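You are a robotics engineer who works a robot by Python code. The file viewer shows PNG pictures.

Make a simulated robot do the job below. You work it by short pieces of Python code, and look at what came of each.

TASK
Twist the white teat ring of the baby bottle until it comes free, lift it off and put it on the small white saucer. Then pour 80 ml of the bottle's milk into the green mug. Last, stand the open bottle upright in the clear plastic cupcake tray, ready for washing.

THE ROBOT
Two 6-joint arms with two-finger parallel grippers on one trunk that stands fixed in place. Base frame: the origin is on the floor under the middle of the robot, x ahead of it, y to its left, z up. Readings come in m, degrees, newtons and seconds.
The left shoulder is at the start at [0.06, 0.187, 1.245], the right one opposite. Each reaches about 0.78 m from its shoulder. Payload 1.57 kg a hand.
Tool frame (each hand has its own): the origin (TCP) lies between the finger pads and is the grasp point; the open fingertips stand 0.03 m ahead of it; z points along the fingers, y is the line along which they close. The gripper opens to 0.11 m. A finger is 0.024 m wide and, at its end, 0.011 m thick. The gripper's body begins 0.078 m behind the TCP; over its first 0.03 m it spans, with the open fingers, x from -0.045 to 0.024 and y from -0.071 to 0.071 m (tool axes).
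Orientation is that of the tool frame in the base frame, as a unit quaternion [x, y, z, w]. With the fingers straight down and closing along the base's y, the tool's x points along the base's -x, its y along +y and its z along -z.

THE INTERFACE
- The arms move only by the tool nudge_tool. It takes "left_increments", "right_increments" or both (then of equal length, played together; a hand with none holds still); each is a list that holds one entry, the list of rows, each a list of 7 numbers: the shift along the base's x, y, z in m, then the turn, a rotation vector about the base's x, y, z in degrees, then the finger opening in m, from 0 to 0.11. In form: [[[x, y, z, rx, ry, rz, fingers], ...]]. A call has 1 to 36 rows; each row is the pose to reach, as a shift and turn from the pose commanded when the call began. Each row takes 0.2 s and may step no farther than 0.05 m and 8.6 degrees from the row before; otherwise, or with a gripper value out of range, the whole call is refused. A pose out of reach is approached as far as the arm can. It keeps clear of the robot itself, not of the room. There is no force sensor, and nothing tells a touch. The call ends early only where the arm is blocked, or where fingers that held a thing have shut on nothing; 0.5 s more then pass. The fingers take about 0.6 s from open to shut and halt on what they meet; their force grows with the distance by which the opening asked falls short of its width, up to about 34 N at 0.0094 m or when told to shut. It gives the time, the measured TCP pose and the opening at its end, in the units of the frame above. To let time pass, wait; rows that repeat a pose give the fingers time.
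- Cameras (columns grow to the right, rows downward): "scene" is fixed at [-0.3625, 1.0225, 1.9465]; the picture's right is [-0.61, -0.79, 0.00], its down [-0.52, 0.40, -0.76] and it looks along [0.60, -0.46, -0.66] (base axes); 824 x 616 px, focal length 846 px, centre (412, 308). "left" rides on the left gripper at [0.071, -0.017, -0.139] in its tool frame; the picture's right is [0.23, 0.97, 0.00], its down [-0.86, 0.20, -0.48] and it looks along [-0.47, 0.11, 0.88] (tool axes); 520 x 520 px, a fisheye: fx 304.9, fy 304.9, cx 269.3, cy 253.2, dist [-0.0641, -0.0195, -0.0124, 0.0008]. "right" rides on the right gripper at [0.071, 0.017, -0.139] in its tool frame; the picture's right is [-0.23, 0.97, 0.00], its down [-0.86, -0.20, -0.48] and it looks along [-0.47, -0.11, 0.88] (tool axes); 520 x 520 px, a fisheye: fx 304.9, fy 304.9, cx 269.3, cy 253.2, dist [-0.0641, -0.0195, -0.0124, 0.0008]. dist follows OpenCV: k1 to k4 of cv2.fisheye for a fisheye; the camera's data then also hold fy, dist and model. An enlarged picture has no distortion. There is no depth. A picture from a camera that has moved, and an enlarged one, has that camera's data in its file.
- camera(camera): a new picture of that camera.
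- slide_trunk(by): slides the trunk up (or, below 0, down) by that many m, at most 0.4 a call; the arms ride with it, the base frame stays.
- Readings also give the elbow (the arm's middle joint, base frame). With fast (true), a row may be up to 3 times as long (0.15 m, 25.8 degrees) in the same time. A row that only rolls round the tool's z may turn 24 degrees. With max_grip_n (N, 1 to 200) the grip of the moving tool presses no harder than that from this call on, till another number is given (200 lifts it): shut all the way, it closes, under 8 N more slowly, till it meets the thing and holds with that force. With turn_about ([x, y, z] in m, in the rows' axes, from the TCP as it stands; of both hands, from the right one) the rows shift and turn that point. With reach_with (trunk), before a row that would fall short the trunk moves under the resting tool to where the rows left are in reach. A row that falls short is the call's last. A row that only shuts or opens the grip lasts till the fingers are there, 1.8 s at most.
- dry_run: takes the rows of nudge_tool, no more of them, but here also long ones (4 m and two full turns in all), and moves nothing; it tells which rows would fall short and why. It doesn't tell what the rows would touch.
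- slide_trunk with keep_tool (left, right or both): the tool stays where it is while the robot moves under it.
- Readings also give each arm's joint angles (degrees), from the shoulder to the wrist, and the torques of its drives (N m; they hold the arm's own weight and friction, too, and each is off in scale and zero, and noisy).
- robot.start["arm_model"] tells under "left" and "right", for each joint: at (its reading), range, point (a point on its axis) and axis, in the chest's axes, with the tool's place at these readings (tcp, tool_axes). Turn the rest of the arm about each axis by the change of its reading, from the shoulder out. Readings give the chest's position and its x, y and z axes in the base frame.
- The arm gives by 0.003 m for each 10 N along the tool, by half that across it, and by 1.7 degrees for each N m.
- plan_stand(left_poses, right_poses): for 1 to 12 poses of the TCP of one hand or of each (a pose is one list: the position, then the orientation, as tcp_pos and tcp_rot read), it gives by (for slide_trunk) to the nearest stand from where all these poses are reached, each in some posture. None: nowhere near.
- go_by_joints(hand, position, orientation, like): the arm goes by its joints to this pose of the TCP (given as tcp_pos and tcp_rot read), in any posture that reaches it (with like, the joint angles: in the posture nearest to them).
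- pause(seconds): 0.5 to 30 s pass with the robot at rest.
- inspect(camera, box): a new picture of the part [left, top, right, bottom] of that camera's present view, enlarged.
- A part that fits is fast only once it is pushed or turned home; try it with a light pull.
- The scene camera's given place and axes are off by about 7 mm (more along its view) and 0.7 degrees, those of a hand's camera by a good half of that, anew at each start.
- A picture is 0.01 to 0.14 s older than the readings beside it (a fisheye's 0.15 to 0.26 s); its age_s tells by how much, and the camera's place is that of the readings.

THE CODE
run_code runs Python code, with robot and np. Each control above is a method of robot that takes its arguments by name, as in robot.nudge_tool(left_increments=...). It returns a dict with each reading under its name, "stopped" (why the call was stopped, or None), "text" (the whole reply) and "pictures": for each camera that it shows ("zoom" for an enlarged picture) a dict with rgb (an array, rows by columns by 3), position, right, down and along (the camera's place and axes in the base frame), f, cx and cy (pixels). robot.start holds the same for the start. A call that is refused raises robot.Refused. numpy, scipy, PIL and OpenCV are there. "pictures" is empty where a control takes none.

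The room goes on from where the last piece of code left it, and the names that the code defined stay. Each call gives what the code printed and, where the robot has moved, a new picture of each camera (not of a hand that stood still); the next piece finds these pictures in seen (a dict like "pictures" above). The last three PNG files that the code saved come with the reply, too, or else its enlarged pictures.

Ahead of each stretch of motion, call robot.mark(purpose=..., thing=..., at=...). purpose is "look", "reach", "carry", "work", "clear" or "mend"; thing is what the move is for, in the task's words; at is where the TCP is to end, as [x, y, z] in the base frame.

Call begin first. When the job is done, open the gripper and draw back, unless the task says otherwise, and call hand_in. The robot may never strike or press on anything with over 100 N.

Request:
begin()

```text
The code runs in /workdir/runs/start0.
time: 0.0
left_tcp_pos: [0.3073, 0.3883, 1.3127]
left_tcp_rot: [-0.001, 1.0, -0.001, -0.001]
left_width: 0.1101
left_joint angles: [39.0, 6.9, 0.0, 83.5, 0.0, 89.7, -39.0]
left_joint torques: [-1.47, -7.49, -0.86, -4.8, 0.0, -0.06, 0.04]
left_elbow: [0.1132, 0.2316, 1.5253]
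right_tcp_pos: [0.4025, 0.0501, 1.3279]
right_tcp_rot: [0.0, 1.0, -0.001, 0.001]
right_width: 0.1101
right_joint angles: [-34.6, 33.9, 0.0, 38.5, 0.0, 107.6, 34.6]
right_joint torques: [0.24, -11.9, 0.53, -4.36, -0.03, 0.09, -0.06]
right_elbow: [0.2141, -0.0802, 1.4618]
trunk travel left (down, up): [-0.773, 0.217]
chest position: [0.0007, 0.0022, 1.2447]
chest axes: [[1.0, -0.0002, -0.0008], [0.0002, 1.0, -0.0012], [0.0008, 0.0012, 1.0]]
at 0 s; pictures: scene, right, left
```

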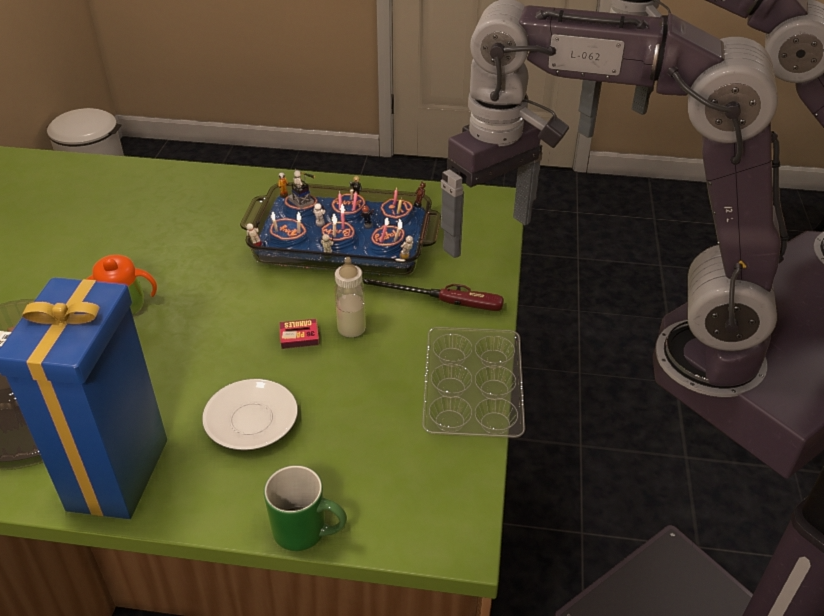

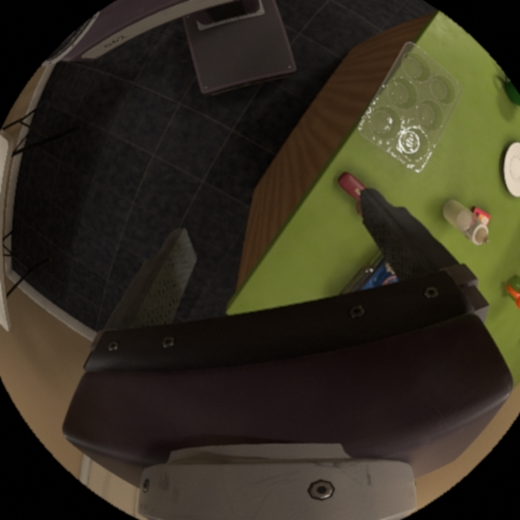

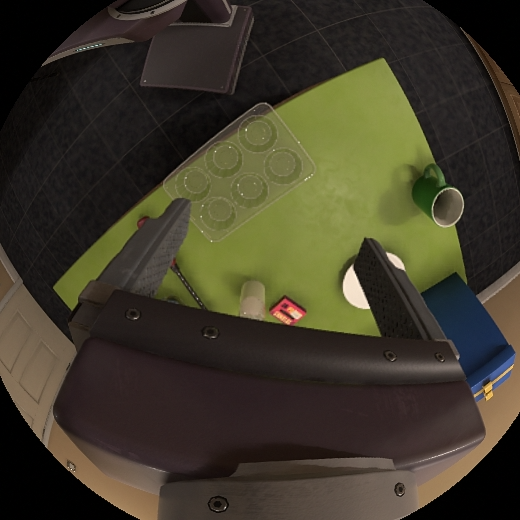

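```python
import pprint
st=robot.start
print(st.keys())
pprint.pprint(st['arm_model'])
for k,v in st['pictures'].items():
    print(k,{a:b for a,b in v.items() if a!='rgb'})
z1=robot.inspect(camera='scene',box=[300,245,400,345])
z2=robot.inspect(camera='scene',box=[405,310,545,450])
z3=robot.inspect(camera='scene',box=[190,365,390,565])
print({a:b for a,b in z1['pictures']['zoom'].items() if a!='rgb'}, z1['pictures']['zoom']['rgb'].shape)
print(z1['text'])
```

```text
dict_keys(['stopped', 'text', 'time', 'left_tcp_pos', 'left_tcp_rot', 'left_width', 'left_joint angles', 'left_joint torques', 'left_elbow', 'right_tcp_pos', 'right_tcp_rot', 'right_width', 'right_joint angles', 'right_joint torques', 'right_elbow', 'trunk travel left (down, up)', 'chest position', 'chest axes', 'pictures', 'arm_model'])
{'left': {'at': [39.03, 6.85, 0.0, 83.47, -0.01, 89.67, -39.04],
          'axis': [[-0.0008, -0.0012, 1.0],
                   [-0.6297, 0.7768, 0.0004],
                   [0.0, 0.0, 0.0],
                   [-0.6297, 0.7768, 0.0004],
                   [-0.7768, -0.6297, 0.0043],
                   [-0.6297, 0.7768, 0.0005],
                   [-0.0008, -0.0013, 1.0]],
          'point': [[0.0591, 0.186, -0.0994],
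                    [0.059, 0.1859, 0.0006],
                    [0.0669, 0.1923, 0.0857],
                    [0.111, 0.2279, 0.2804],
                    [0.1736, 0.2787, 0.3134],
                    [0.3063, 0.3863, 0.3127],
                    [0.3064, 0.3864, 0.2427]],
          'range': [[-129.0, 129.0],
                    [-18.0, 155.0],
                    [0.0, 0.0],
                    [2.0, 147.0],
                    [-164.0, 164.0],
                    [-55.0, 115.0],
                    [-172.0, 172.0]],
          'slides': [False, False, False, False, False, False, False],
          'tcp': [0.3065, 0.3866, 0.0697],
          'tool_axes': [[-1.0, 0.0002, -0.0008],
                        [0.0001, 1.0, 0.0013],
                        [0.0008, 0.0013, -1.0]]},
 'right': {'at': [-34.61, 33.89, 0.0, 38.47, 0.0, 107.63, 34.63],
           'axis': [[0.0008, 0.0012, -1.0],
                    [-0.568, 0.823, 0.0005],
                    [0.0, 0.0, 0.0],
                    [-0.568, 0.823, 0.0005],
                    [0.7841, 0.541, 0.3043],
                    [-0.568, 0.823, 0.0005],
                    [0.0009, 0.0012, -1.0]],
           'point': [[0.0591, -0.1887, -0.0998],
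                     [0.059, -0.1888, 0.0002],
                     [0.0983, -0.1618, 0.0714],
                     [0.2127, -0.0828, 0.2189],
                     [0.2674, -0.0451, 0.2752],
                     [0.4014, 0.0473, 0.3272],
                     [0.4015, 0.0474, 0.2572]],
           'range': [[-129.0, 129.0],
                     [-18.0, 155.0],
                     [0.0, 0.0],
                     [2.0, 147.0],
                     [-164.0, 164.0],
                     [-55.0, 115.0],
                     [-172.0, 172.0]],
           'slides': [False, False, False, False, False, False, False],
           'tcp': [0.4017, 0.0476, 0.0842],
           'tool_axes': [[-1.0, 0.0003, -0.0009],
                         [0.0003, 1.0, 0.0012],
                         [0.0009, 0.0012, -1.0]]}}
scene {'position': array([-0.3625,  1.0225,  1.9465]), 'right': array([-0.6073, -0.7945,  0.    ]), 'down': array([-0.5209,  0.3981, -0.7551]), 'along': array([ 0.5999, -0.4585, -0.6556]), 'f': 846.2, 'cx': 412.0, 'cy': 308.0, 'age_s': 0.023}
right {'position': array([0.3318, 0.0688, 1.4667]), 'right': array([ 0.2278,  0.9737, -0.0022]), 'down': array([ 0.8552, -0.199 ,  0.4787]), 'along': array([ 0.4657, -0.1109, -0.878 ]), 'f': 304.9, 'cx': 269.3, 'cy': 253.2, 'fy': 304.9, 'dist': array([-0.0641, -0.0195, -0.0124,  0.0008]), 'model': 'fisheye', 'age_s': 0.195}
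left {'position': array([0.2377, 0.3731, 1.4507]), 'right': array([-2.268e-01,  9.739e-01, -5.000e-04]), 'down': array([0.8562, 0.1996, 0.4765]), 'along': array([ 0.4642,  0.1075, -0.8792]), 'f': 304.9, 'cx': 269.3, 'cy': 253.2, 'fy': 304.9, 'dist': array([-0.0641, -0.0195, -0.0124,  0.0008]), 'model': 'fisheye', 'age_s': 0.256}
{'position': array([-0.3625,  1.0225,  1.9465]), 'right': array([-0.6073, -0.7945,  0.    ]), 'down': array([-0.5209,  0.3981, -0.7551]), 'along': array([ 0.5999, -0.4585, -0.6556]), 'f': 5212.7, 'cx': 793.9, 'cy': 388.1, 'age_s': 0.023} (616, 824, 3)
6.16 times; it has an f, cx and cy of its own
at 0 s; pictures: 002_zoom.png, 003_zoom.png, 004_zoom.png
```

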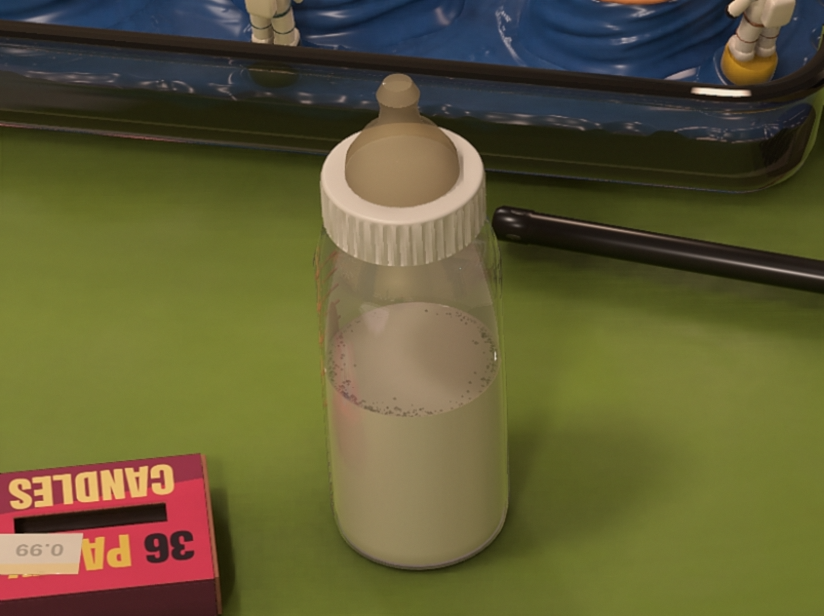

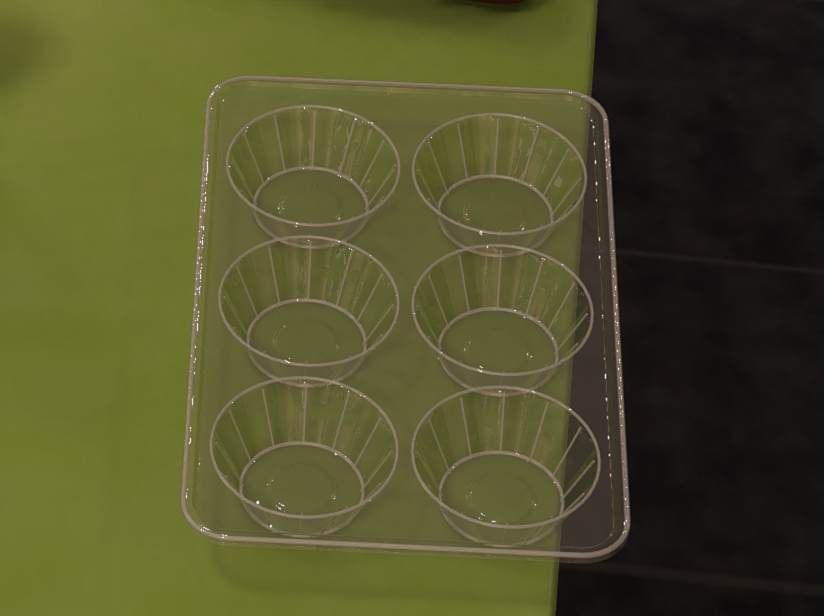

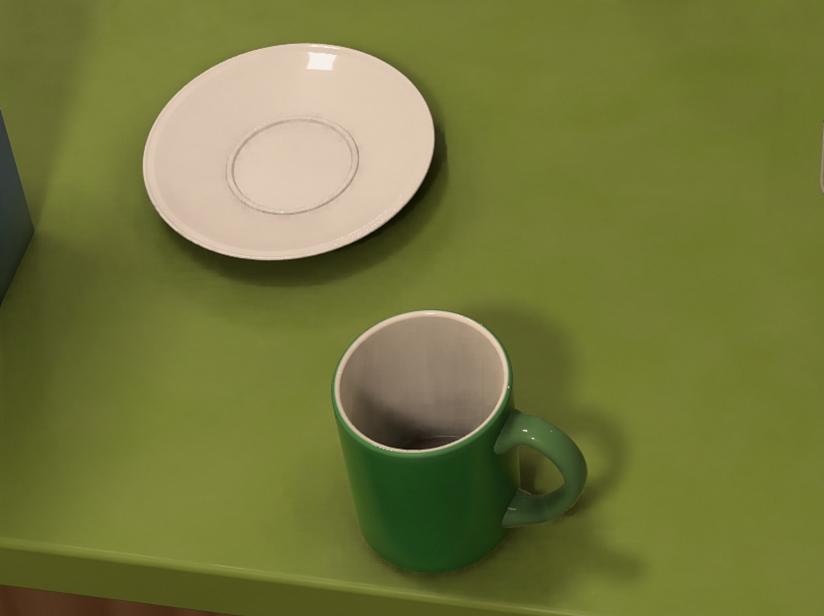

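```python
l1=robot.inspect(camera='left',box=[395,150,485,240])
l2=robot.inspect(camera='left',box=[155,90,325,260])
r1=robot.inspect(camera='right',box=[430,180,510,260])
for z in (l1,l2,r1):
    print({a:b for a,b in z['pictures']['zoom'].items() if a!='rgb'}, z['pictures']['zoom']['rgb'].shape, z['text'])
```

```text
{'position': array([0.2377, 0.3731, 1.4507]), 'right': array([-2.268e-01,  9.739e-01, -5.000e-04]), 'down': array([0.8562, 0.1996, 0.4765]), 'along': array([ 0.4642,  0.1075, -0.8792]), 'f': 950.2, 'cx': -421.8, 'cy': 507.3, 'age_s': 0.256} (520, 520, 3) 3.12 times; it has an f, cx and cy of its own
{'position': array([0.2377, 0.3731, 1.4507]), 'right': array([-2.268e-01,  9.739e-01, -5.000e-04]), 'down': array([0.8562, 0.1996, 0.4765]), 'along': array([ 0.4642,  0.1075, -0.8792]), 'f': 762.8, 'cx': 355.0, 'cy': 501.8, 'age_s': 0.256} (520, 520, 3) 2.50 times; it has an f, cx and cy of its own
{'position': array([0.3318, 0.0688, 1.4667]), 'right': array([ 0.2278,  0.9737, -0.0022]), 'down': array([ 0.8552, -0.199 ,  0.4787]), 'along': array([ 0.4657, -0.1109, -0.878 ]), 'f': 908.1, 'cx': -542.5, 'cy': 407.1, 'age_s': 0.195} (520, 520, 3) 2.98 times; it has an f, cx and cy of its own
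at 0 s; pictures: 005_zoom.png, 006_zoom.png, 007_zoom.png
```

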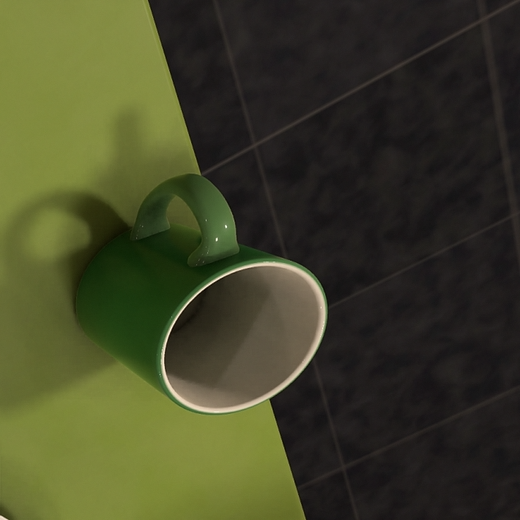

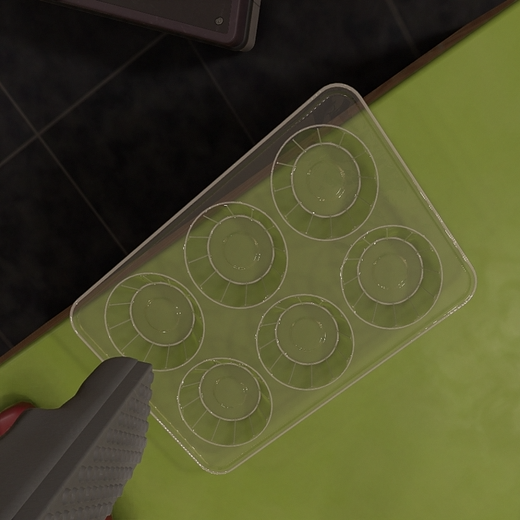

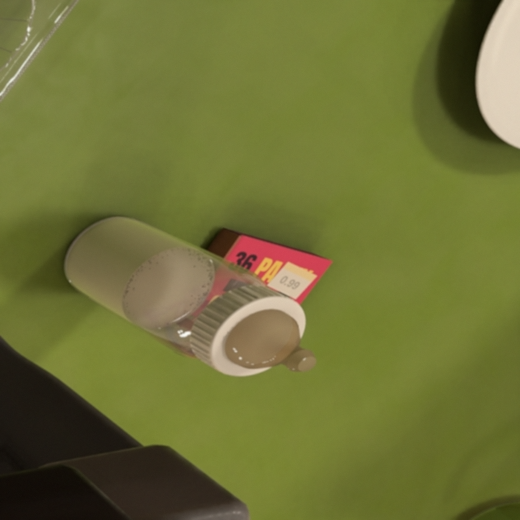

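```python
l3=robot.inspect(camera='left',box=[225,255,315,345])
l4=robot.inspect(camera='left',box=[330,230,430,330])
r2=robot.inspect(camera='right',box=[335,35,485,185])
for z in (l3,l4,r2):
    print({a:b for a,b in z['pictures']['zoom'].items() if a!='rgb'}, z['pictures']['zoom']['rgb'].shape, z['text'])
```

```text
{'position': array([0.2377, 0.3731, 1.4507]), 'right': array([-2.268e-01,  9.739e-01, -5.000e-04]), 'down': array([0.8562, 0.1996, 0.4765]), 'along': array([ 0.4642,  0.1075, -0.8792]), 'f': 1679.2, 'cx': 255.5, 'cy': -10.3, 'age_s': 0.256} (520, 520, 3) 5.51 times; it has an f, cx and cy of its own
{'position': array([0.2377, 0.3731, 1.4507]), 'right': array([-2.268e-01,  9.739e-01, -5.000e-04]), 'down': array([0.8562, 0.1996, 0.4765]), 'along': array([ 0.4642,  0.1075, -0.8792]), 'f': 1255.7, 'cx': -255.0, 'cy': 128.9, 'age_s': 0.256} (520, 520, 3) 4.12 times; it has an f, cx and cy of its own
{'position': array([0.3318, 0.0688, 1.4667]), 'right': array([ 0.2278,  0.9737, -0.0022]), 'down': array([ 0.8552, -0.199 ,  0.4787]), 'along': array([ 0.4657, -0.1109, -0.878 ]), 'f': 270.8, 'cx': -60.9, 'cy': 580.5, 'age_s': 0.195} (520, 520, 3) 0.89 times; it has an f, cx and cy of its own
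at 0 s; pictures: 008_zoom.png, 009_zoom.png, 010_zoom.png
```

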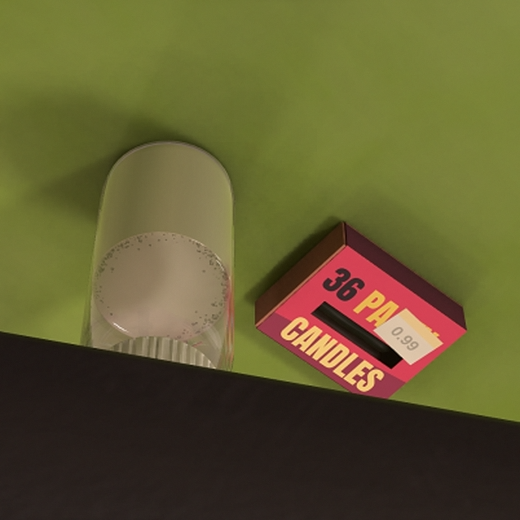

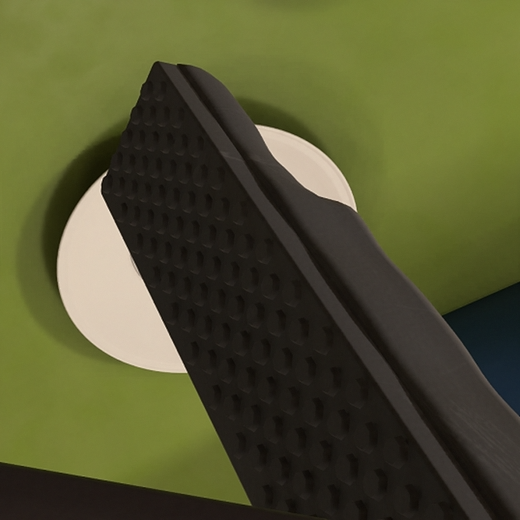

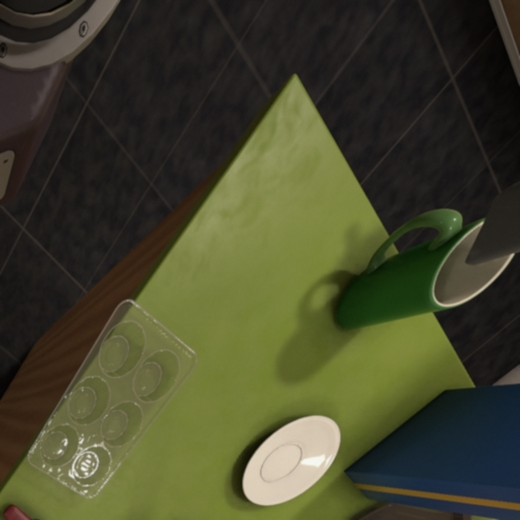

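```python
import cv2
from scipy.spatial.transform import Rotation as R, Slerp
from scipy.optimize import least_squares
from PIL import Image
def P(z): return z['pictures']['zoom'] if 'pictures' in z else z
def ray(p,uv):
    p=P(p); u,v=uv
    if p.get('model')=='fisheye':
        x=(u-p['cx'])/p['f']; y=(v-p['cy'])/p['fy']; td=np.hypot(x,y); k=p['dist']; t=td
        for _ in range(30): t=td/(1+k[0]*t**2+k[1]*t**4+k[2]*t**6+k[3]*t**8)
        d=np.array([x/td*np.sin(t),y/td*np.sin(t),np.cos(t)])
    else:
        d=np.array([(u-p['cx'])/p['f'],(v-p['cy'])/p['f'],1.])
    d=d[0]*p['right']+d[1]*p['down']+d[2]*p['along']
    return np.array(p['position']),d/np.linalg.norm(d)
def proj(p,X):
    p=P(p); X=np.atleast_2d(X)-p['position']
    c=np.stack([X@p['right'],X@p['down'],X@p['along']],1)
    if p.get('model')=='fisheye':
        r=np.hypot(c[:,0],c[:,1]); t=np.arctan2(r,c[:,2]); k=p['dist']
        td=t*(1+k[0]*t**2+k[1]*t**4+k[2]*t**6+k[3]*t**8)
        return np.stack([p['cx']+p['f']*td*c[:,0]/r,p['cy']+p['fy']*td*c[:,1]/r],1)
    return np.stack([p['cx']+p['f']*c[:,0]/c[:,2],p['cy']+p['f']*c[:,1]/c[:,2]],1)
def tri(*obs):
    A=np.zeros((3,3));b=np.zeros(3);rs=[]
    for p,uv in obs:
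        o,d=ray(p,uv); M=np.eye(3)-np.outer(d,d); A+=M;b+=M@o;rs.append((o,M))
    X=np.linalg.solve(A,b)
    return X.round(4),[round(float(np.linalg.norm(M@(X-o))),4) for o,M in rs]
def onz(p,uv,z):
    o,d=ray(p,uv); return o+d*(z-o[2])/d[2]
S0,L0,R0=[st['pictures'][k] for k in('scene','left','right')]
print('teat tip',tri((z1,(397,82)),(r1,(306,360))))
print('ring top',tri((z1,(402,176)),(r1,(259,336))))
print('milk top',tri((z1,(413,359)),(r1,(169,289)),(l3,(160,286))))
print('box corner',tri((z1,(214,580)),(r1,(240,235)),(l3,(347,245))))
print('box corner2',tri((z1,(202,454)),(l3,(255,327))))
print('mug rim',tri((z3,(422,381)),(l1,(244,337))))
print('saucer',tri((z3,(292,165)),(r2,(281,463))))
print('counter corner',tri((S0,(497,586)),(L0,(385,59)),(r2,(296,75))))
print('counter corner2',tri((S0,(524,187)),(L0,(53,287))))
for a,b in [((313,165),(225,402)),((309,302),(305,341)),((304,448),(391,277)),((499,174),(154,321)),((502,310),(235,254)),((505,457),(324,182))]:
    print('cup top',tri((z2,a),(l2,b)))
for a,b in [((311,207),(230,390)),((306,342),(307,333)),((301,489),(390,270)),((496,215),(162,313)),((498,351),(241,249)),((501,498),(326,180))]:
    print('cup bot',tri((z2,a),(l2,b)))
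```

```text
teat tip (array([0.6063, 0.42  , 1.073 ]), [0.0012, 0.0012])
ring top (array([0.6068, 0.421 , 1.0416]), [0.0026, 0.0026])
milk top (array([0.6084, 0.4226, 0.9756]), [0.0049, 0.0012, 0.0043])
box corner (array([0.6085, 0.4936, 0.9293]), [0.0047, 0.0007, 0.0049])
box corner2 (array([0.6516, 0.4689, 0.9341]), [0.0044, 0.0044])
mug rim (array([0.305 , 0.7207, 1.0024]), [0.0037, 0.0037])
saucer (array([0.5226, 0.6745, 0.918 ]), [0.0019, 0.0019])
counter corner (array([0.0692, 0.5555, 0.9025]), [0.0078, 0.0074, 0.0032])
counter corner2 (array([ 0.6807, -0.0589,  0.9923]), [0.0067, 0.0067])
cup top (array([0.4464, 0.3233, 0.9329]), [0.0067, 0.0067])
cup top (array([0.3909, 0.3705, 0.9296]), [0.0064, 0.0064])
cup top (array([0.3357, 0.4181, 0.9274]), [0.0062, 0.0062])
cup top (array([0.4015, 0.2654, 0.9269]), [0.0069, 0.0069])
cup top (array([0.3454, 0.313 , 0.9251]), [0.0063, 0.0063])
cup top (array([0.2888, 0.3616, 0.9245]), [0.0061, 0.0061])
cup bot (array([0.4459, 0.3235, 0.9099]), [0.0065, 0.0065])
cup bot (array([0.3916, 0.3707, 0.9072]), [0.0064, 0.0064])
cup bot (array([0.3359, 0.4184, 0.9049]), [0.006, 0.006])
cup bot (array([0.4013, 0.2658, 0.9047]), [0.0072, 0.0072])
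cup bot (array([0.3454, 0.3139, 0.9033]), [0.0069, 0.0069])
cup bot (array([0.2893, 0.3619, 0.9019]), [0.0066, 0.0066])
at 0 s; pictures: none, as the robot has not moved
```

```python
fs=robot.inspect(camera='scene',box=[420,90,660,270])
fl1=robot.inspect(camera='left',box=[120,185,220,285])
fl2=robot.inspect(camera='left',box=[335,225,435,325])
fr1=robot.inspect(camera='right',box=[120,215,220,315])
fr2=robot.inspect(camera='right',box=[340,175,440,275])
def save(name,*zs):
    ims=[P(z)['rgb'] if not isinstance(z,np.ndarray) else z for z in zs]
    Image.fromarray(np.hstack(ims).astype(np.uint8)).save(name)
def up(z,k=2):
    im=P(z)['rgb'] if not isinstance(z,np.ndarray) else z
    return cv2.resize(np.asarray(im,dtype=np.uint8),None,fx=k,fy=k,interpolation=cv2.INTER_CUBIC)
def gam(im,g=0.6): return (255*(np.asarray(im)/255.)**g).astype(np.uint8)
save('a.png',gam(up(fs)))
save('b.png',gam(up(fl1,1.5)),gam(up(fl2,1.5)))
save('c.png',gam(up(fr1,1.5)),gam(up(fr2,1.5)))
```

```text
at 0 s; pictures: a.png, b.png, c.png
```

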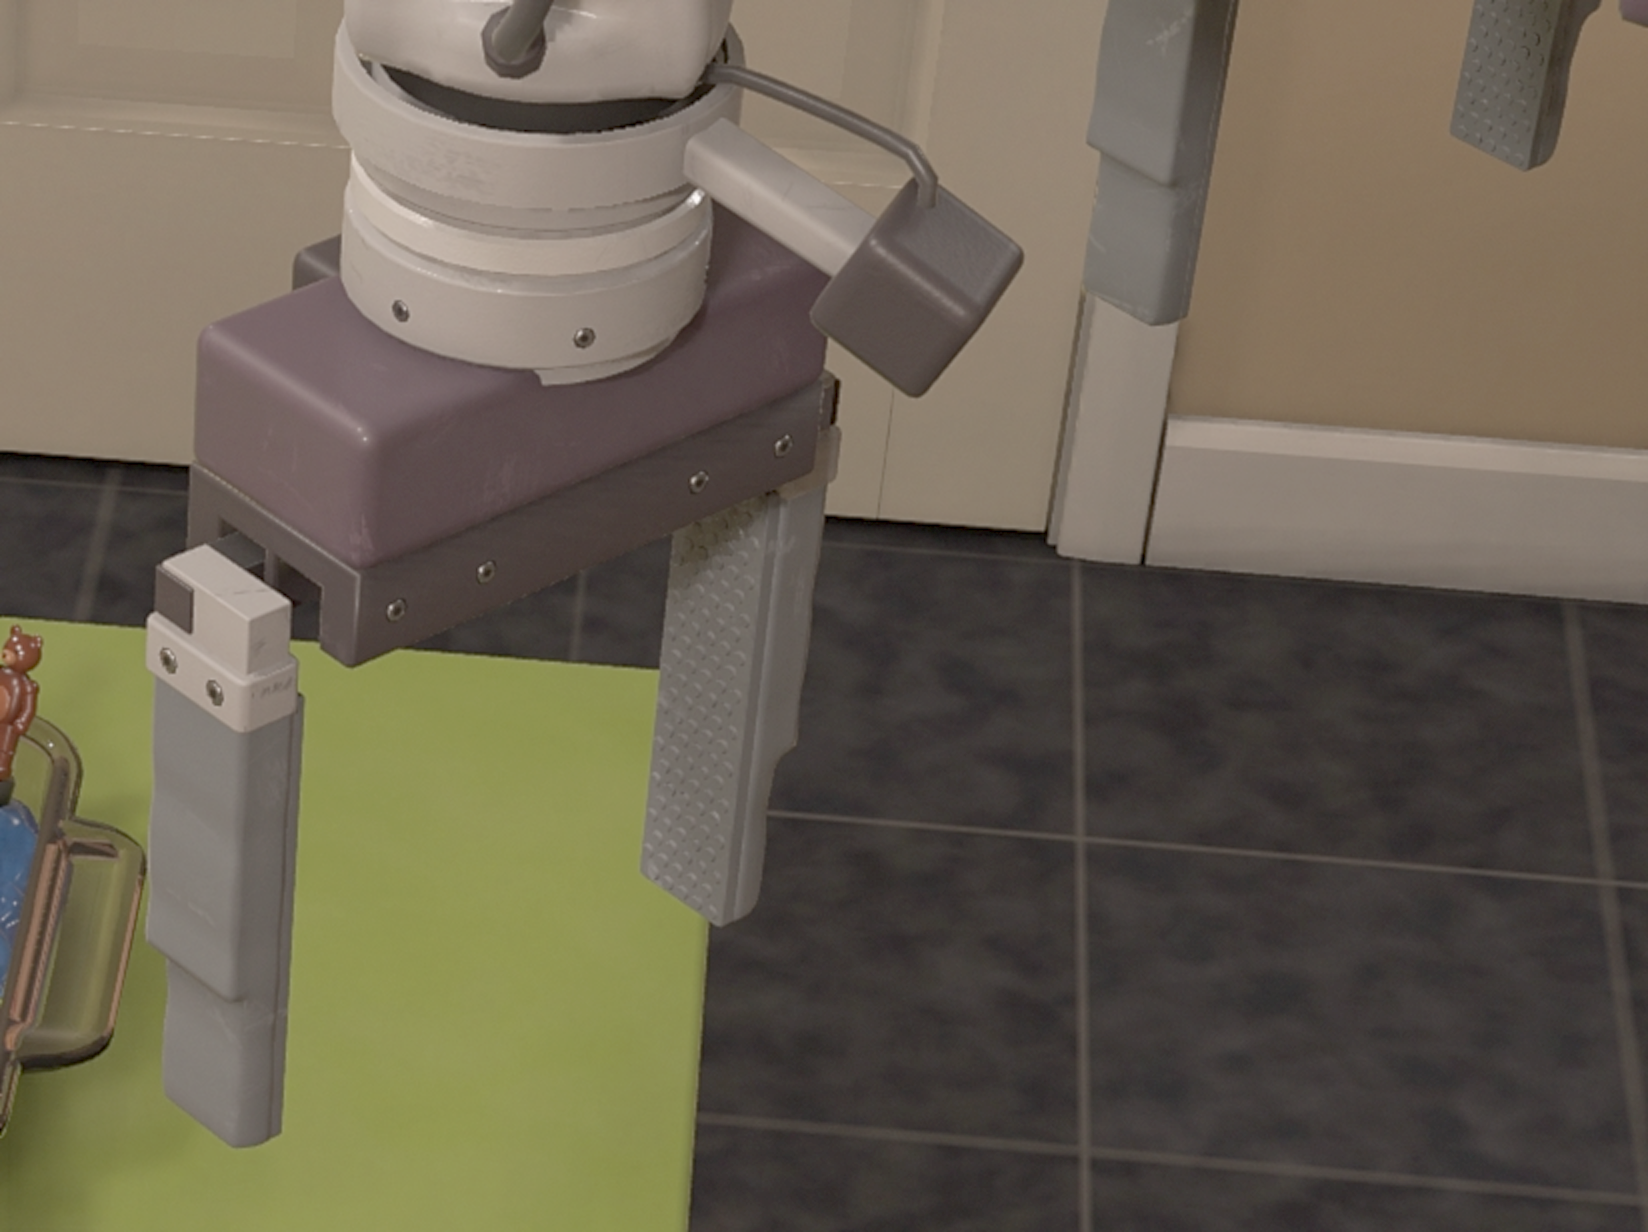

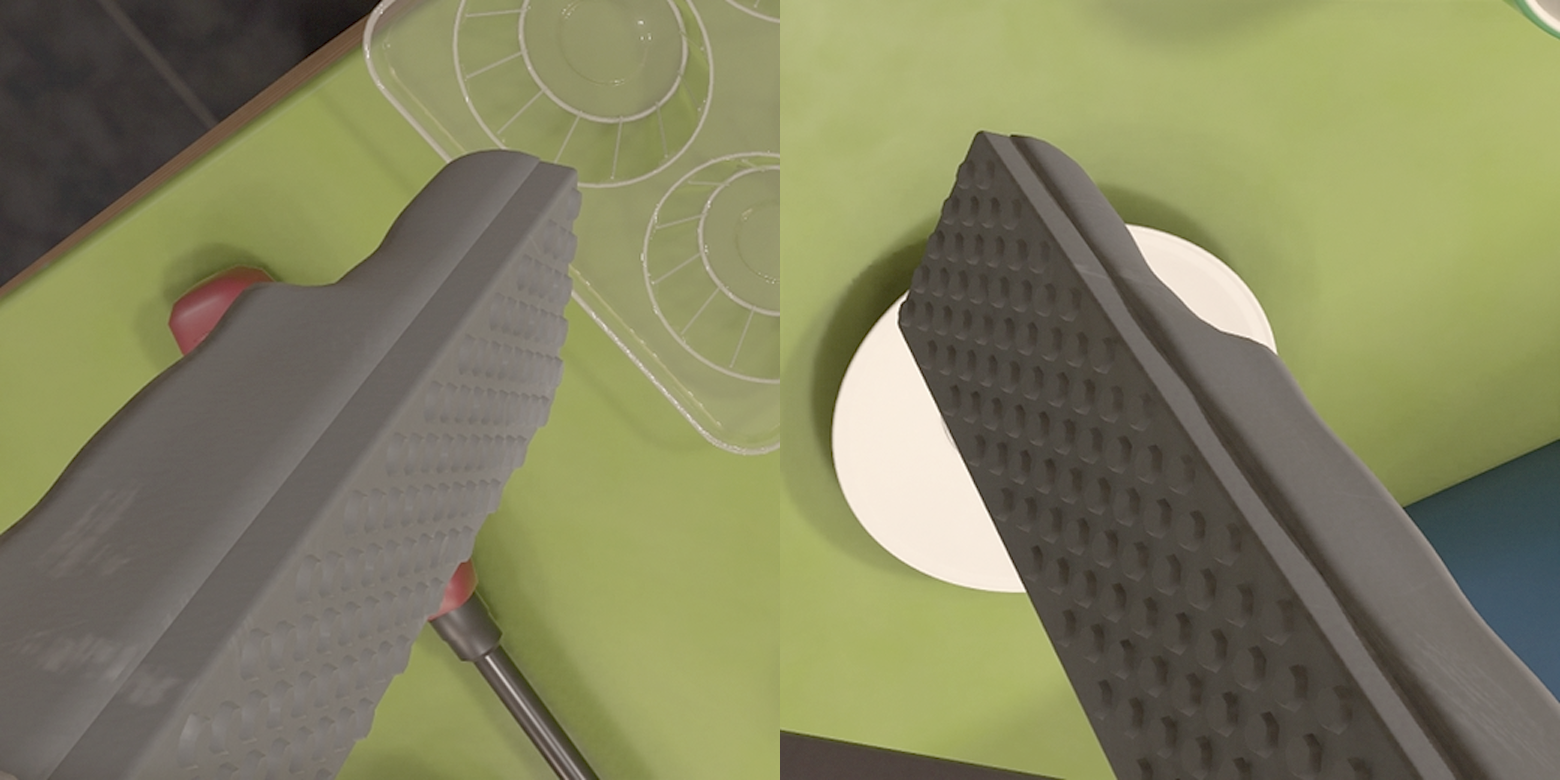

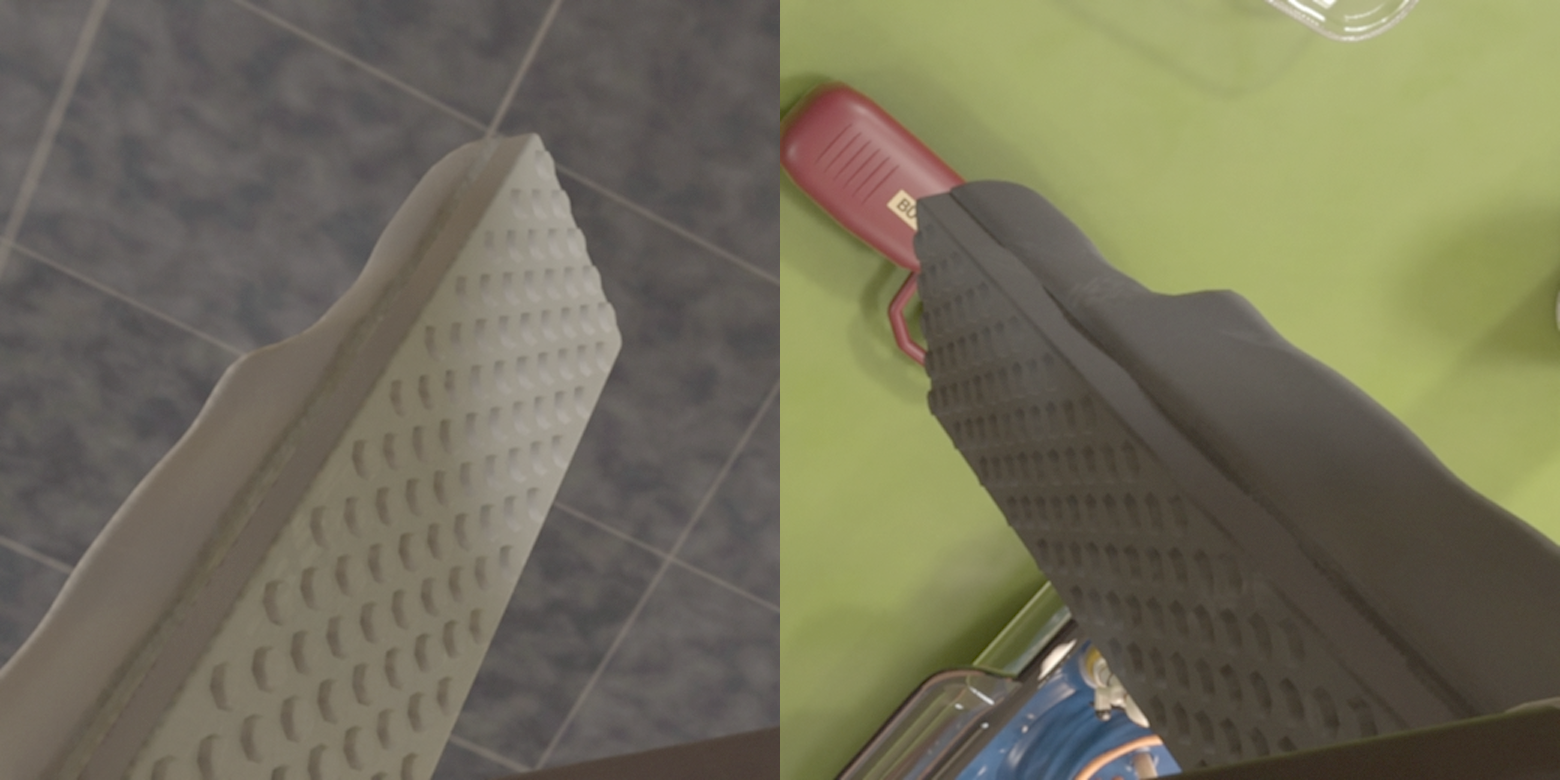

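```python
def tool(rd,h): return np.array(rd[h+'_tcp_pos']),R.from_quat(rd[h+'_tcp_rot'])
def camR(p):
    p=P(p); M=np.stack([p['right'],p['down'],p['along']],1); U,_,Vt=np.linalg.svd(M); return U@Vt
for h,p in(('left',L0),('right',R0)):
    t,r=tool(st,h); print(st[h+'_tcp_pos'],st[h+'_tcp_rot']); print(h,r.inv().apply(p['position']-t).round(4)); print((r.as_matrix().T@camR(p)).round(4))
COR={'scene':np.zeros(6),'left':np.zeros(6),'right':np.zeros(6)}
def cor(p,cam,c=None):
    p=dict(P(p)); c=COR[cam] if c is None else c
    M=camR(p); p['position']=np.array(p['position'])+M@c[:3]; M=M@R.from_rotvec(c[3:]).as_matrix()
    p['right'],p['down'],p['along']=M[:,0],M[:,1],M[:,2]; return p
w=0.0555
fing=[('left','left',fl1,(576/1.5,167/1.5),(0.012,-w,0.03)),('left','left',fl1,(561/1.5,387/1.5),(-0.012,-w,0.03)),
('left','left',fl2,((981-780)/1.5,130/1.5),(0.012,w,0.03)),('left','left',fl2,((898-780)/1.5,325/1.5),(-0.012,w,0.03)),
('right','right',fr1,(538/1.5,132/1.5),(0.012,-w,0.03)),('right','right',fr1,(622/1.5,345/1.5),(-0.012,-w,0.03)),
('right','right',fr2,((917-780)/1.5,198/1.5),(0.012,w,0.03)),('right','right',fr2,((931-780)/1.5,411/1.5),(-0.012,w,0.03)),
('scene','left',fs,(719/2,926/2),(0.012,-w,0.03)),('scene','left',fs,(640/2,871/2),(-0.012,-w,0.03)),('scene','left',fs,(282/2,1133/2),(0.012,w,0.03)),
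('scene','right',fs,(1526/2,170/2),(0.012,-w,0.03)),('scene','right',fs,(1450/2,133/2),(-0.012,-w,0.03)),('scene','right',fs,(1189/2,315/2),(0.012,w,0.03))]
for cam,h,p,uv,X in fing:
    t,r=tool(st,h); Xw=t+r.apply(X); pp=proj(p,Xw)[0]; dep=(Xw-P(p)['position'])@P(p)['along']
    print(cam,h,X,np.round(uv,1),pp.round(1),((np.array(uv)-pp)*dep/P(p)['f']*1000).round(1))
```

```text
[0.3073, 0.3883, 1.3127] [-0.001, 1.0, -0.001, -0.001]
left [ 0.0699 -0.0153 -0.1378]
[[ 2.248e-01 -8.557e-01 -4.662e-01]
 [ 9.744e-01  1.970e-01  1.084e-01]
 [-9.000e-04 -4.786e-01  8.780e-01]]
[0.4025, 0.0501, 1.3279] [0.0, 1.0, -0.001, 0.001]
right [ 0.0704  0.0184 -0.139 ]
[[-2.278e-01 -8.561e-01 -4.639e-01]
 [ 9.737e-01 -1.999e-01 -1.092e-01]
 [ 7.000e-04 -4.766e-01  8.791e-01]]
left left (0.012, -0.0555, 0.03) [384.  111.3] [329.7  50.7] [7.  7.8]
left left (-0.012, -0.0555, 0.03) [374. 258.] [315.4 218.8] [8.  5.4]
left left (0.012, 0.0555, 0.03) [134.   86.7] [107.3  39.3] [3.9 7. ]
left left (-0.012, 0.0555, 0.03) [ 78.7 216.7] [ 50.6 177.6] [4.4 6.1]
right right (0.012, -0.0555, 0.03) [358.7  88. ] [314.1  87. ] [6.2 0.1]
right right (-0.012, -0.0555, 0.03) [414.7 230. ] [375.5 233.4] [ 5.8 -0.5]
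right right (0.012, 0.0555, 0.03) [ 91.3 132. ] [ 61.2 128.8] [4.3 0.5]
right right (-0.012, 0.0555, 0.03) [100.7 274. ] [ 76.  280.3] [ 3.7 -1. ]
scene left (0.012, -0.0555, 0.03) [359.5 463. ] [349.3 452.5] [4.  4.2]
scene left (-0.012, -0.0555, 0.03) [320.  435.5] [308.2 425.1] [4.7 4.2]
scene left (0.012, 0.0555, 0.03) [141.  566.5] [133.9 556.5] [2.7 3.8]
scene right (0.012, -0.0555, 0.03) [763.  85.] [745.9  76.2] [7.9 4.1]
scene right (-0.012, -0.0555, 0.03) [725.   66.5] [706.8  56.7] [8.6 4.6]
scene right (0.012, 0.0555, 0.03) [594.5 157.5] [579.3 149.1] [6.8 3.8]
at 0 s; pictures: none, as the robot has not moved
```

```python
LM={'teat':[('scene',z1,(397,82)),('right',r1,(306,360))],
'ring':[('scene',z1,(402,176)),('right',r1,(259,336))],
'milk':[('scene',z1,(413,359)),('right',r1,(169,289)),('left',l3,(160,286))],
'box1':[('scene',z1,(214,580)),('right',r1,(240,235)),('left',l3,(347,245))],
'box2':[('scene',z1,(202,454)),('left',l3,(255,327))],
'box3':[('right',r1,(333,261)),('left',l3,(468,330))],
'mug':[('scene',z3,(422,381)),('left',l1,(242,337))],
'saucer':[('scene',z3,(292,165)),('right',r2,(281,463))],
'corner':[('scene',S0,(497,586)),('left',L0,(385,59)),('right',r2,(296,75))]}
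for i,(a,b) in enumerate([((313,165),(225,402)),((309,302),(305,341)),((304,448),(391,277)),((499,174),(154,321)),((502,310),(235,254)),((505,457),(324,182))]):
    LM['ct%d'%i]=[('scene',z2,a),('left',l2,b)]
for i,(a,b) in enumerate([((311,207),(230,390)),((306,342),(307,333)),((301,489),(390,270)),((496,215),(162,313)),((498,351),(241,249)),((501,498),(326,180))]):
    LM['cb%d'%i]=[('scene',z2,a),('left',l2,b)]
FING=[(cam,tool(st,h),p,uv,X) for cam,h,p,uv,X in fing]
SCR=[('scene',tool(st,'left'),fs,np.array([(783,444),(699,481),(487,571),(396,608)])/2),
('left',tool(st,'left'),L0,[(133,314),(211,332),(391,356),(440,357)]),
('right',tool(st,'right'),R0,[(112,346),(168,342),(357,312),(432,293)])]
cams=['scene','left','right']
def BA(verbose=True):
    names=list(LM)
    x0=np.concatenate([np.zeros(18),[0.024,0.053,0.03,-0.088]]+[tri(*[(p,uv) for c,p,uv in LM[n]])[0] for n in names])
    def angres(cam,c,p,uv,X,sig_m,sig_px=1.0):
        pc=cor(p,cam,c[cam]); o,d=ray(pc,uv); v=X-o; dist=np.linalg.norm(v)
        e=np.cross(d,v); s=np.hypot(sig_m,sig_px*dist/pc['f']); return e/s
    def res(x):
        c={k:x[6*i:6*i+6] for i,k in enumerate(cams)}; r=[]
        r.append(c['scene']/np.array([.005,.005,.01,.008,.008,.008]))
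        for k in('left','right'): r.append(c[k]/np.array([.003,.003,.005,.005,.005,.005]))
        for cam,(t,rr),p,uv,X in FING: r.append(angres(cam,c,p,uv,t+rr.apply(X),0.0008))
        s=x[18:22]
        for cam,(t,rr),p,uvs in SCR:
            for uv,y in zip(uvs,(-s[1],-s[2],s[2],s[1])): r.append(angres(cam,c,p,uv,t+rr.apply([s[0],y,s[3]]),0.0008))
        Xs=dict(zip(names,x[22:].reshape(-1,3)))
        for n in names:
            for cam,p,uv in LM[n]: r.append(angres(cam,c,p,uv,Xs[n],0.002 if n in('corner','teat') else 0.0007))
        for pre in('ct','cb'):
            zz=np.array([Xs[pre+str(i)][2] for i in range(6)]); r.append((zz-zz.mean())/0.0003)
        r.append((Xs['ring'][:2]-Xs['milk'][:2])/0.0005)
        return np.concatenate(r)
    s=least_squares(res,x0,loss='soft_l1',x_scale=0.01)
    for i,k in enumerate(cams): COR[k]=s.x[6*i:6*i+6]; print(k,(COR[k][:3]*1000).round(1),np.degrees(COR[k][3:]).round(2))
    print('cost',s.cost,len(s.fun),s.x[18:22].round(4),np.abs(s.fun).max())
    Xs=dict(zip(names,s.x[22:].reshape(-1,3)))
    if verbose:
        for n in names: print(n,Xs[n].round(4),tri(*[(cor(p,c),uv) for c,p,uv in LM[n]])[1])
    return Xs
Xs=BA()
```

```text
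scene [ 0.3 -3.2 12.1] [ 0.04 -0.1  -0.53]
left [-5.7 -5.8 -5.7] [ 0.08 -0.01  0.07]
right [-3.9 -0.1 -2.8] [-0.1  -0.3  -0.04]
cost 12.276694084318484 245 [ 0.0235  0.0456  0.025  -0.0867] 1.9479903309117237
teat [0.6098 0.4184 1.0708] [0.0011, 0.0011]
ring [0.6103 0.4188 1.0393] [0.0002, 0.0002]
milk [0.6103 0.4186 0.9721] [0.0001, 0.0004, 0.0004]
box1 [0.6098 0.4896 0.926 ] [0.0002, 0.0004, 0.0006]
box2 [0.6567 0.4641 0.9271] [0.0003, 0.0003]
box3 [0.6402 0.5478 0.9261] [0.0, 0.0]
mug [0.3023 0.7153 1.005 ] [0.0005, 0.0005]
saucer [0.5239 0.6702 0.9167] [0.0001, 0.0001]
corner [0.0689 0.548  0.908 ] [0.0022, 0.0015, 0.0007]
ct0 [0.4462 0.3186 0.9333] [0.0001, 0.0001]
ct1 [0.389  0.3666 0.9332] [0.0001, 0.0001]
ct2 [0.333  0.4142 0.9332] [0.0, 0.0]
ct3 [0.3988 0.263  0.9332] [0.0002, 0.0002]
ct4 [0.3423 0.3106 0.9332] [0.0004, 0.0004]
ct5 [0.286  0.3586 0.9332] [0.0004, 0.0004]
cb0 [0.4452 0.3191 0.9113] [0.0002, 0.0002]
cb1 [0.3894 0.3668 0.9113] [0.0, 0.0]
cb2 [0.333  0.4145 0.9113] [0.0002, 0.0002]
cb3 [0.3984 0.2632 0.9113] [0.0002, 0.0002]
cb4 [0.3423 0.3112 0.9113] [0.0001, 0.0001]
cb5 [0.2862 0.3589 0.9113] [0.0002, 0.0002]
at 0 s; pictures: none, as the robot has not moved
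```

```python
def circ(c,r,axis=(0,0,1),n=72):
    a=np.array(axis,float);a/=np.linalg.norm(a); u=np.cross(a,[1,0.1,0]);u/=np.linalg.norm(u);v=np.cross(a,u)
    t=np.linspace(0,2*np.pi,n,endpoint=False); return np.array(c)+r*(np.outer(np.cos(t),u)+np.outer(np.sin(t),v))
def ov(p,cam,ptsets,k=2,g=0.7,rad=1):
    im=gam(up(p,k),g).copy(); pc=cor(p,cam)
    cols=[(255,0,0),(0,0,255),(0,255,255),(255,0,255),(255,255,0),(0,0,0)]
    for i,pts in enumerate(ptsets):
        for u,v in proj(pc,pts):
            if abs(u)<5000 and abs(v)<5000: cv2.circle(im,(int(round(u*k)),int(round(v*k))),rad,cols[i%6],-1)
    return im
B=np.array([0.6103,0.4187])
def bc(z,r): return circ([B[0],B[1],z],r)
sets=[bc(0.914,0.0245),bc(0.9721,0.0235),bc(1.0393,0.0215),bc(1.020,0.0215)]
save('a.png',ov(z1,'scene',sets))
save('b.png',ov(r1,'right',sets,1.6),ov(l3,'left',sets,1.6))
def fitcirc(p,cam,uvs,z):
    X=np.array([onz(cor(p,cam),uv,z)[:2] for uv in uvs]); s=least_squares(lambda q:np.linalg.norm(X-q[:2],axis=1)-q[2],[*X.mean(0),0.03]); return s.x.round(4),np.abs(s.fun).max().round(4)
print('mug rim outer',fitcirc(z3,'scene',[(331,388),(430,310),(513,378),(415,455)],1.005))
print('mug rim inner',fitcirc(z3,'scene',[(339,388),(430,316),(505,376),(415,447)],1.005))
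print('saucer',fitcirc(z3,'scene',[(143,165),(310,44),(435,140),(270,260)],0.928))
print('cup bot',fitcirc(z2,'scene',[(247,342),(306,299),(365,342),(306,385)],0.9113))
print('cup top',fitcirc(z2,'scene',[(219,302),(309,237),(399,302),(309,368)],0.9332))
sets=[circ(Xs['mug'],0.039),circ([*Xs['mug'][:2],0.912],0.036),circ([*Xs['saucer'][:2],0.928],0.074),circ(Xs['saucer'],0.033)]
save('c.png',ov(z3,'scene',sets))
Sc=cor(S0,'scene')
for n,uv,z in[('gift base1',(166,437),.91),('gift base2',(130,519),.91),('gift base3',(65,511),.91),('gift top1',(126,284),1.2),('gift top2',(71,366),1.2),('gift top1',(126,284),1.22),('gift top2',(71,366),1.22),('sippy',(125,305),.91),('cake1',(255,262),.91),('cake2',(412,278),.91),('lighter',(365,282),.92),('lighter2',(503,303),.92),('edge',(524,187),.91)]:
    print(n,onz(Sc,uv,z).round(3))
```

```text
mug rim outer (array([0.3029, 0.7153, 0.0394]), np.float64(0.0004))
mug rim inner (array([0.3032, 0.7151, 0.0358]), np.float64(0.0005))
saucer (array([0.5255, 0.669 , 0.0747]), np.float64(0.0001))
cup bot (array([0.3897, 0.3666, 0.0225]), np.float64(0.0))
cup top (array([0.3894, 0.3663, 0.0342]), np.float64(0.0002))
gift base1 [0.576 0.794 0.91 ]
gift base2 [0.464 0.901 0.91 ]
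gift base3 [0.533 0.971 0.91 ]
gift top1 [0.601 0.784 1.2  ]
gift top2 [0.49  0.902 1.2  ]
gift top1 [0.576 0.79  1.22 ]
gift top2 [0.467 0.905 1.22 ]
sippy [0.918 0.719 0.91 ]
cake1 [0.889 0.462 0.91 ]
cake2 [0.663 0.242 0.91 ]
lighter [0.697 0.329 0.92 ]
lighter2 [0.494 0.158 0.92 ]
edge [ 0.773 -0.153  0.91 ]
at 0 s; pictures: a.png, b.png, c.png
```

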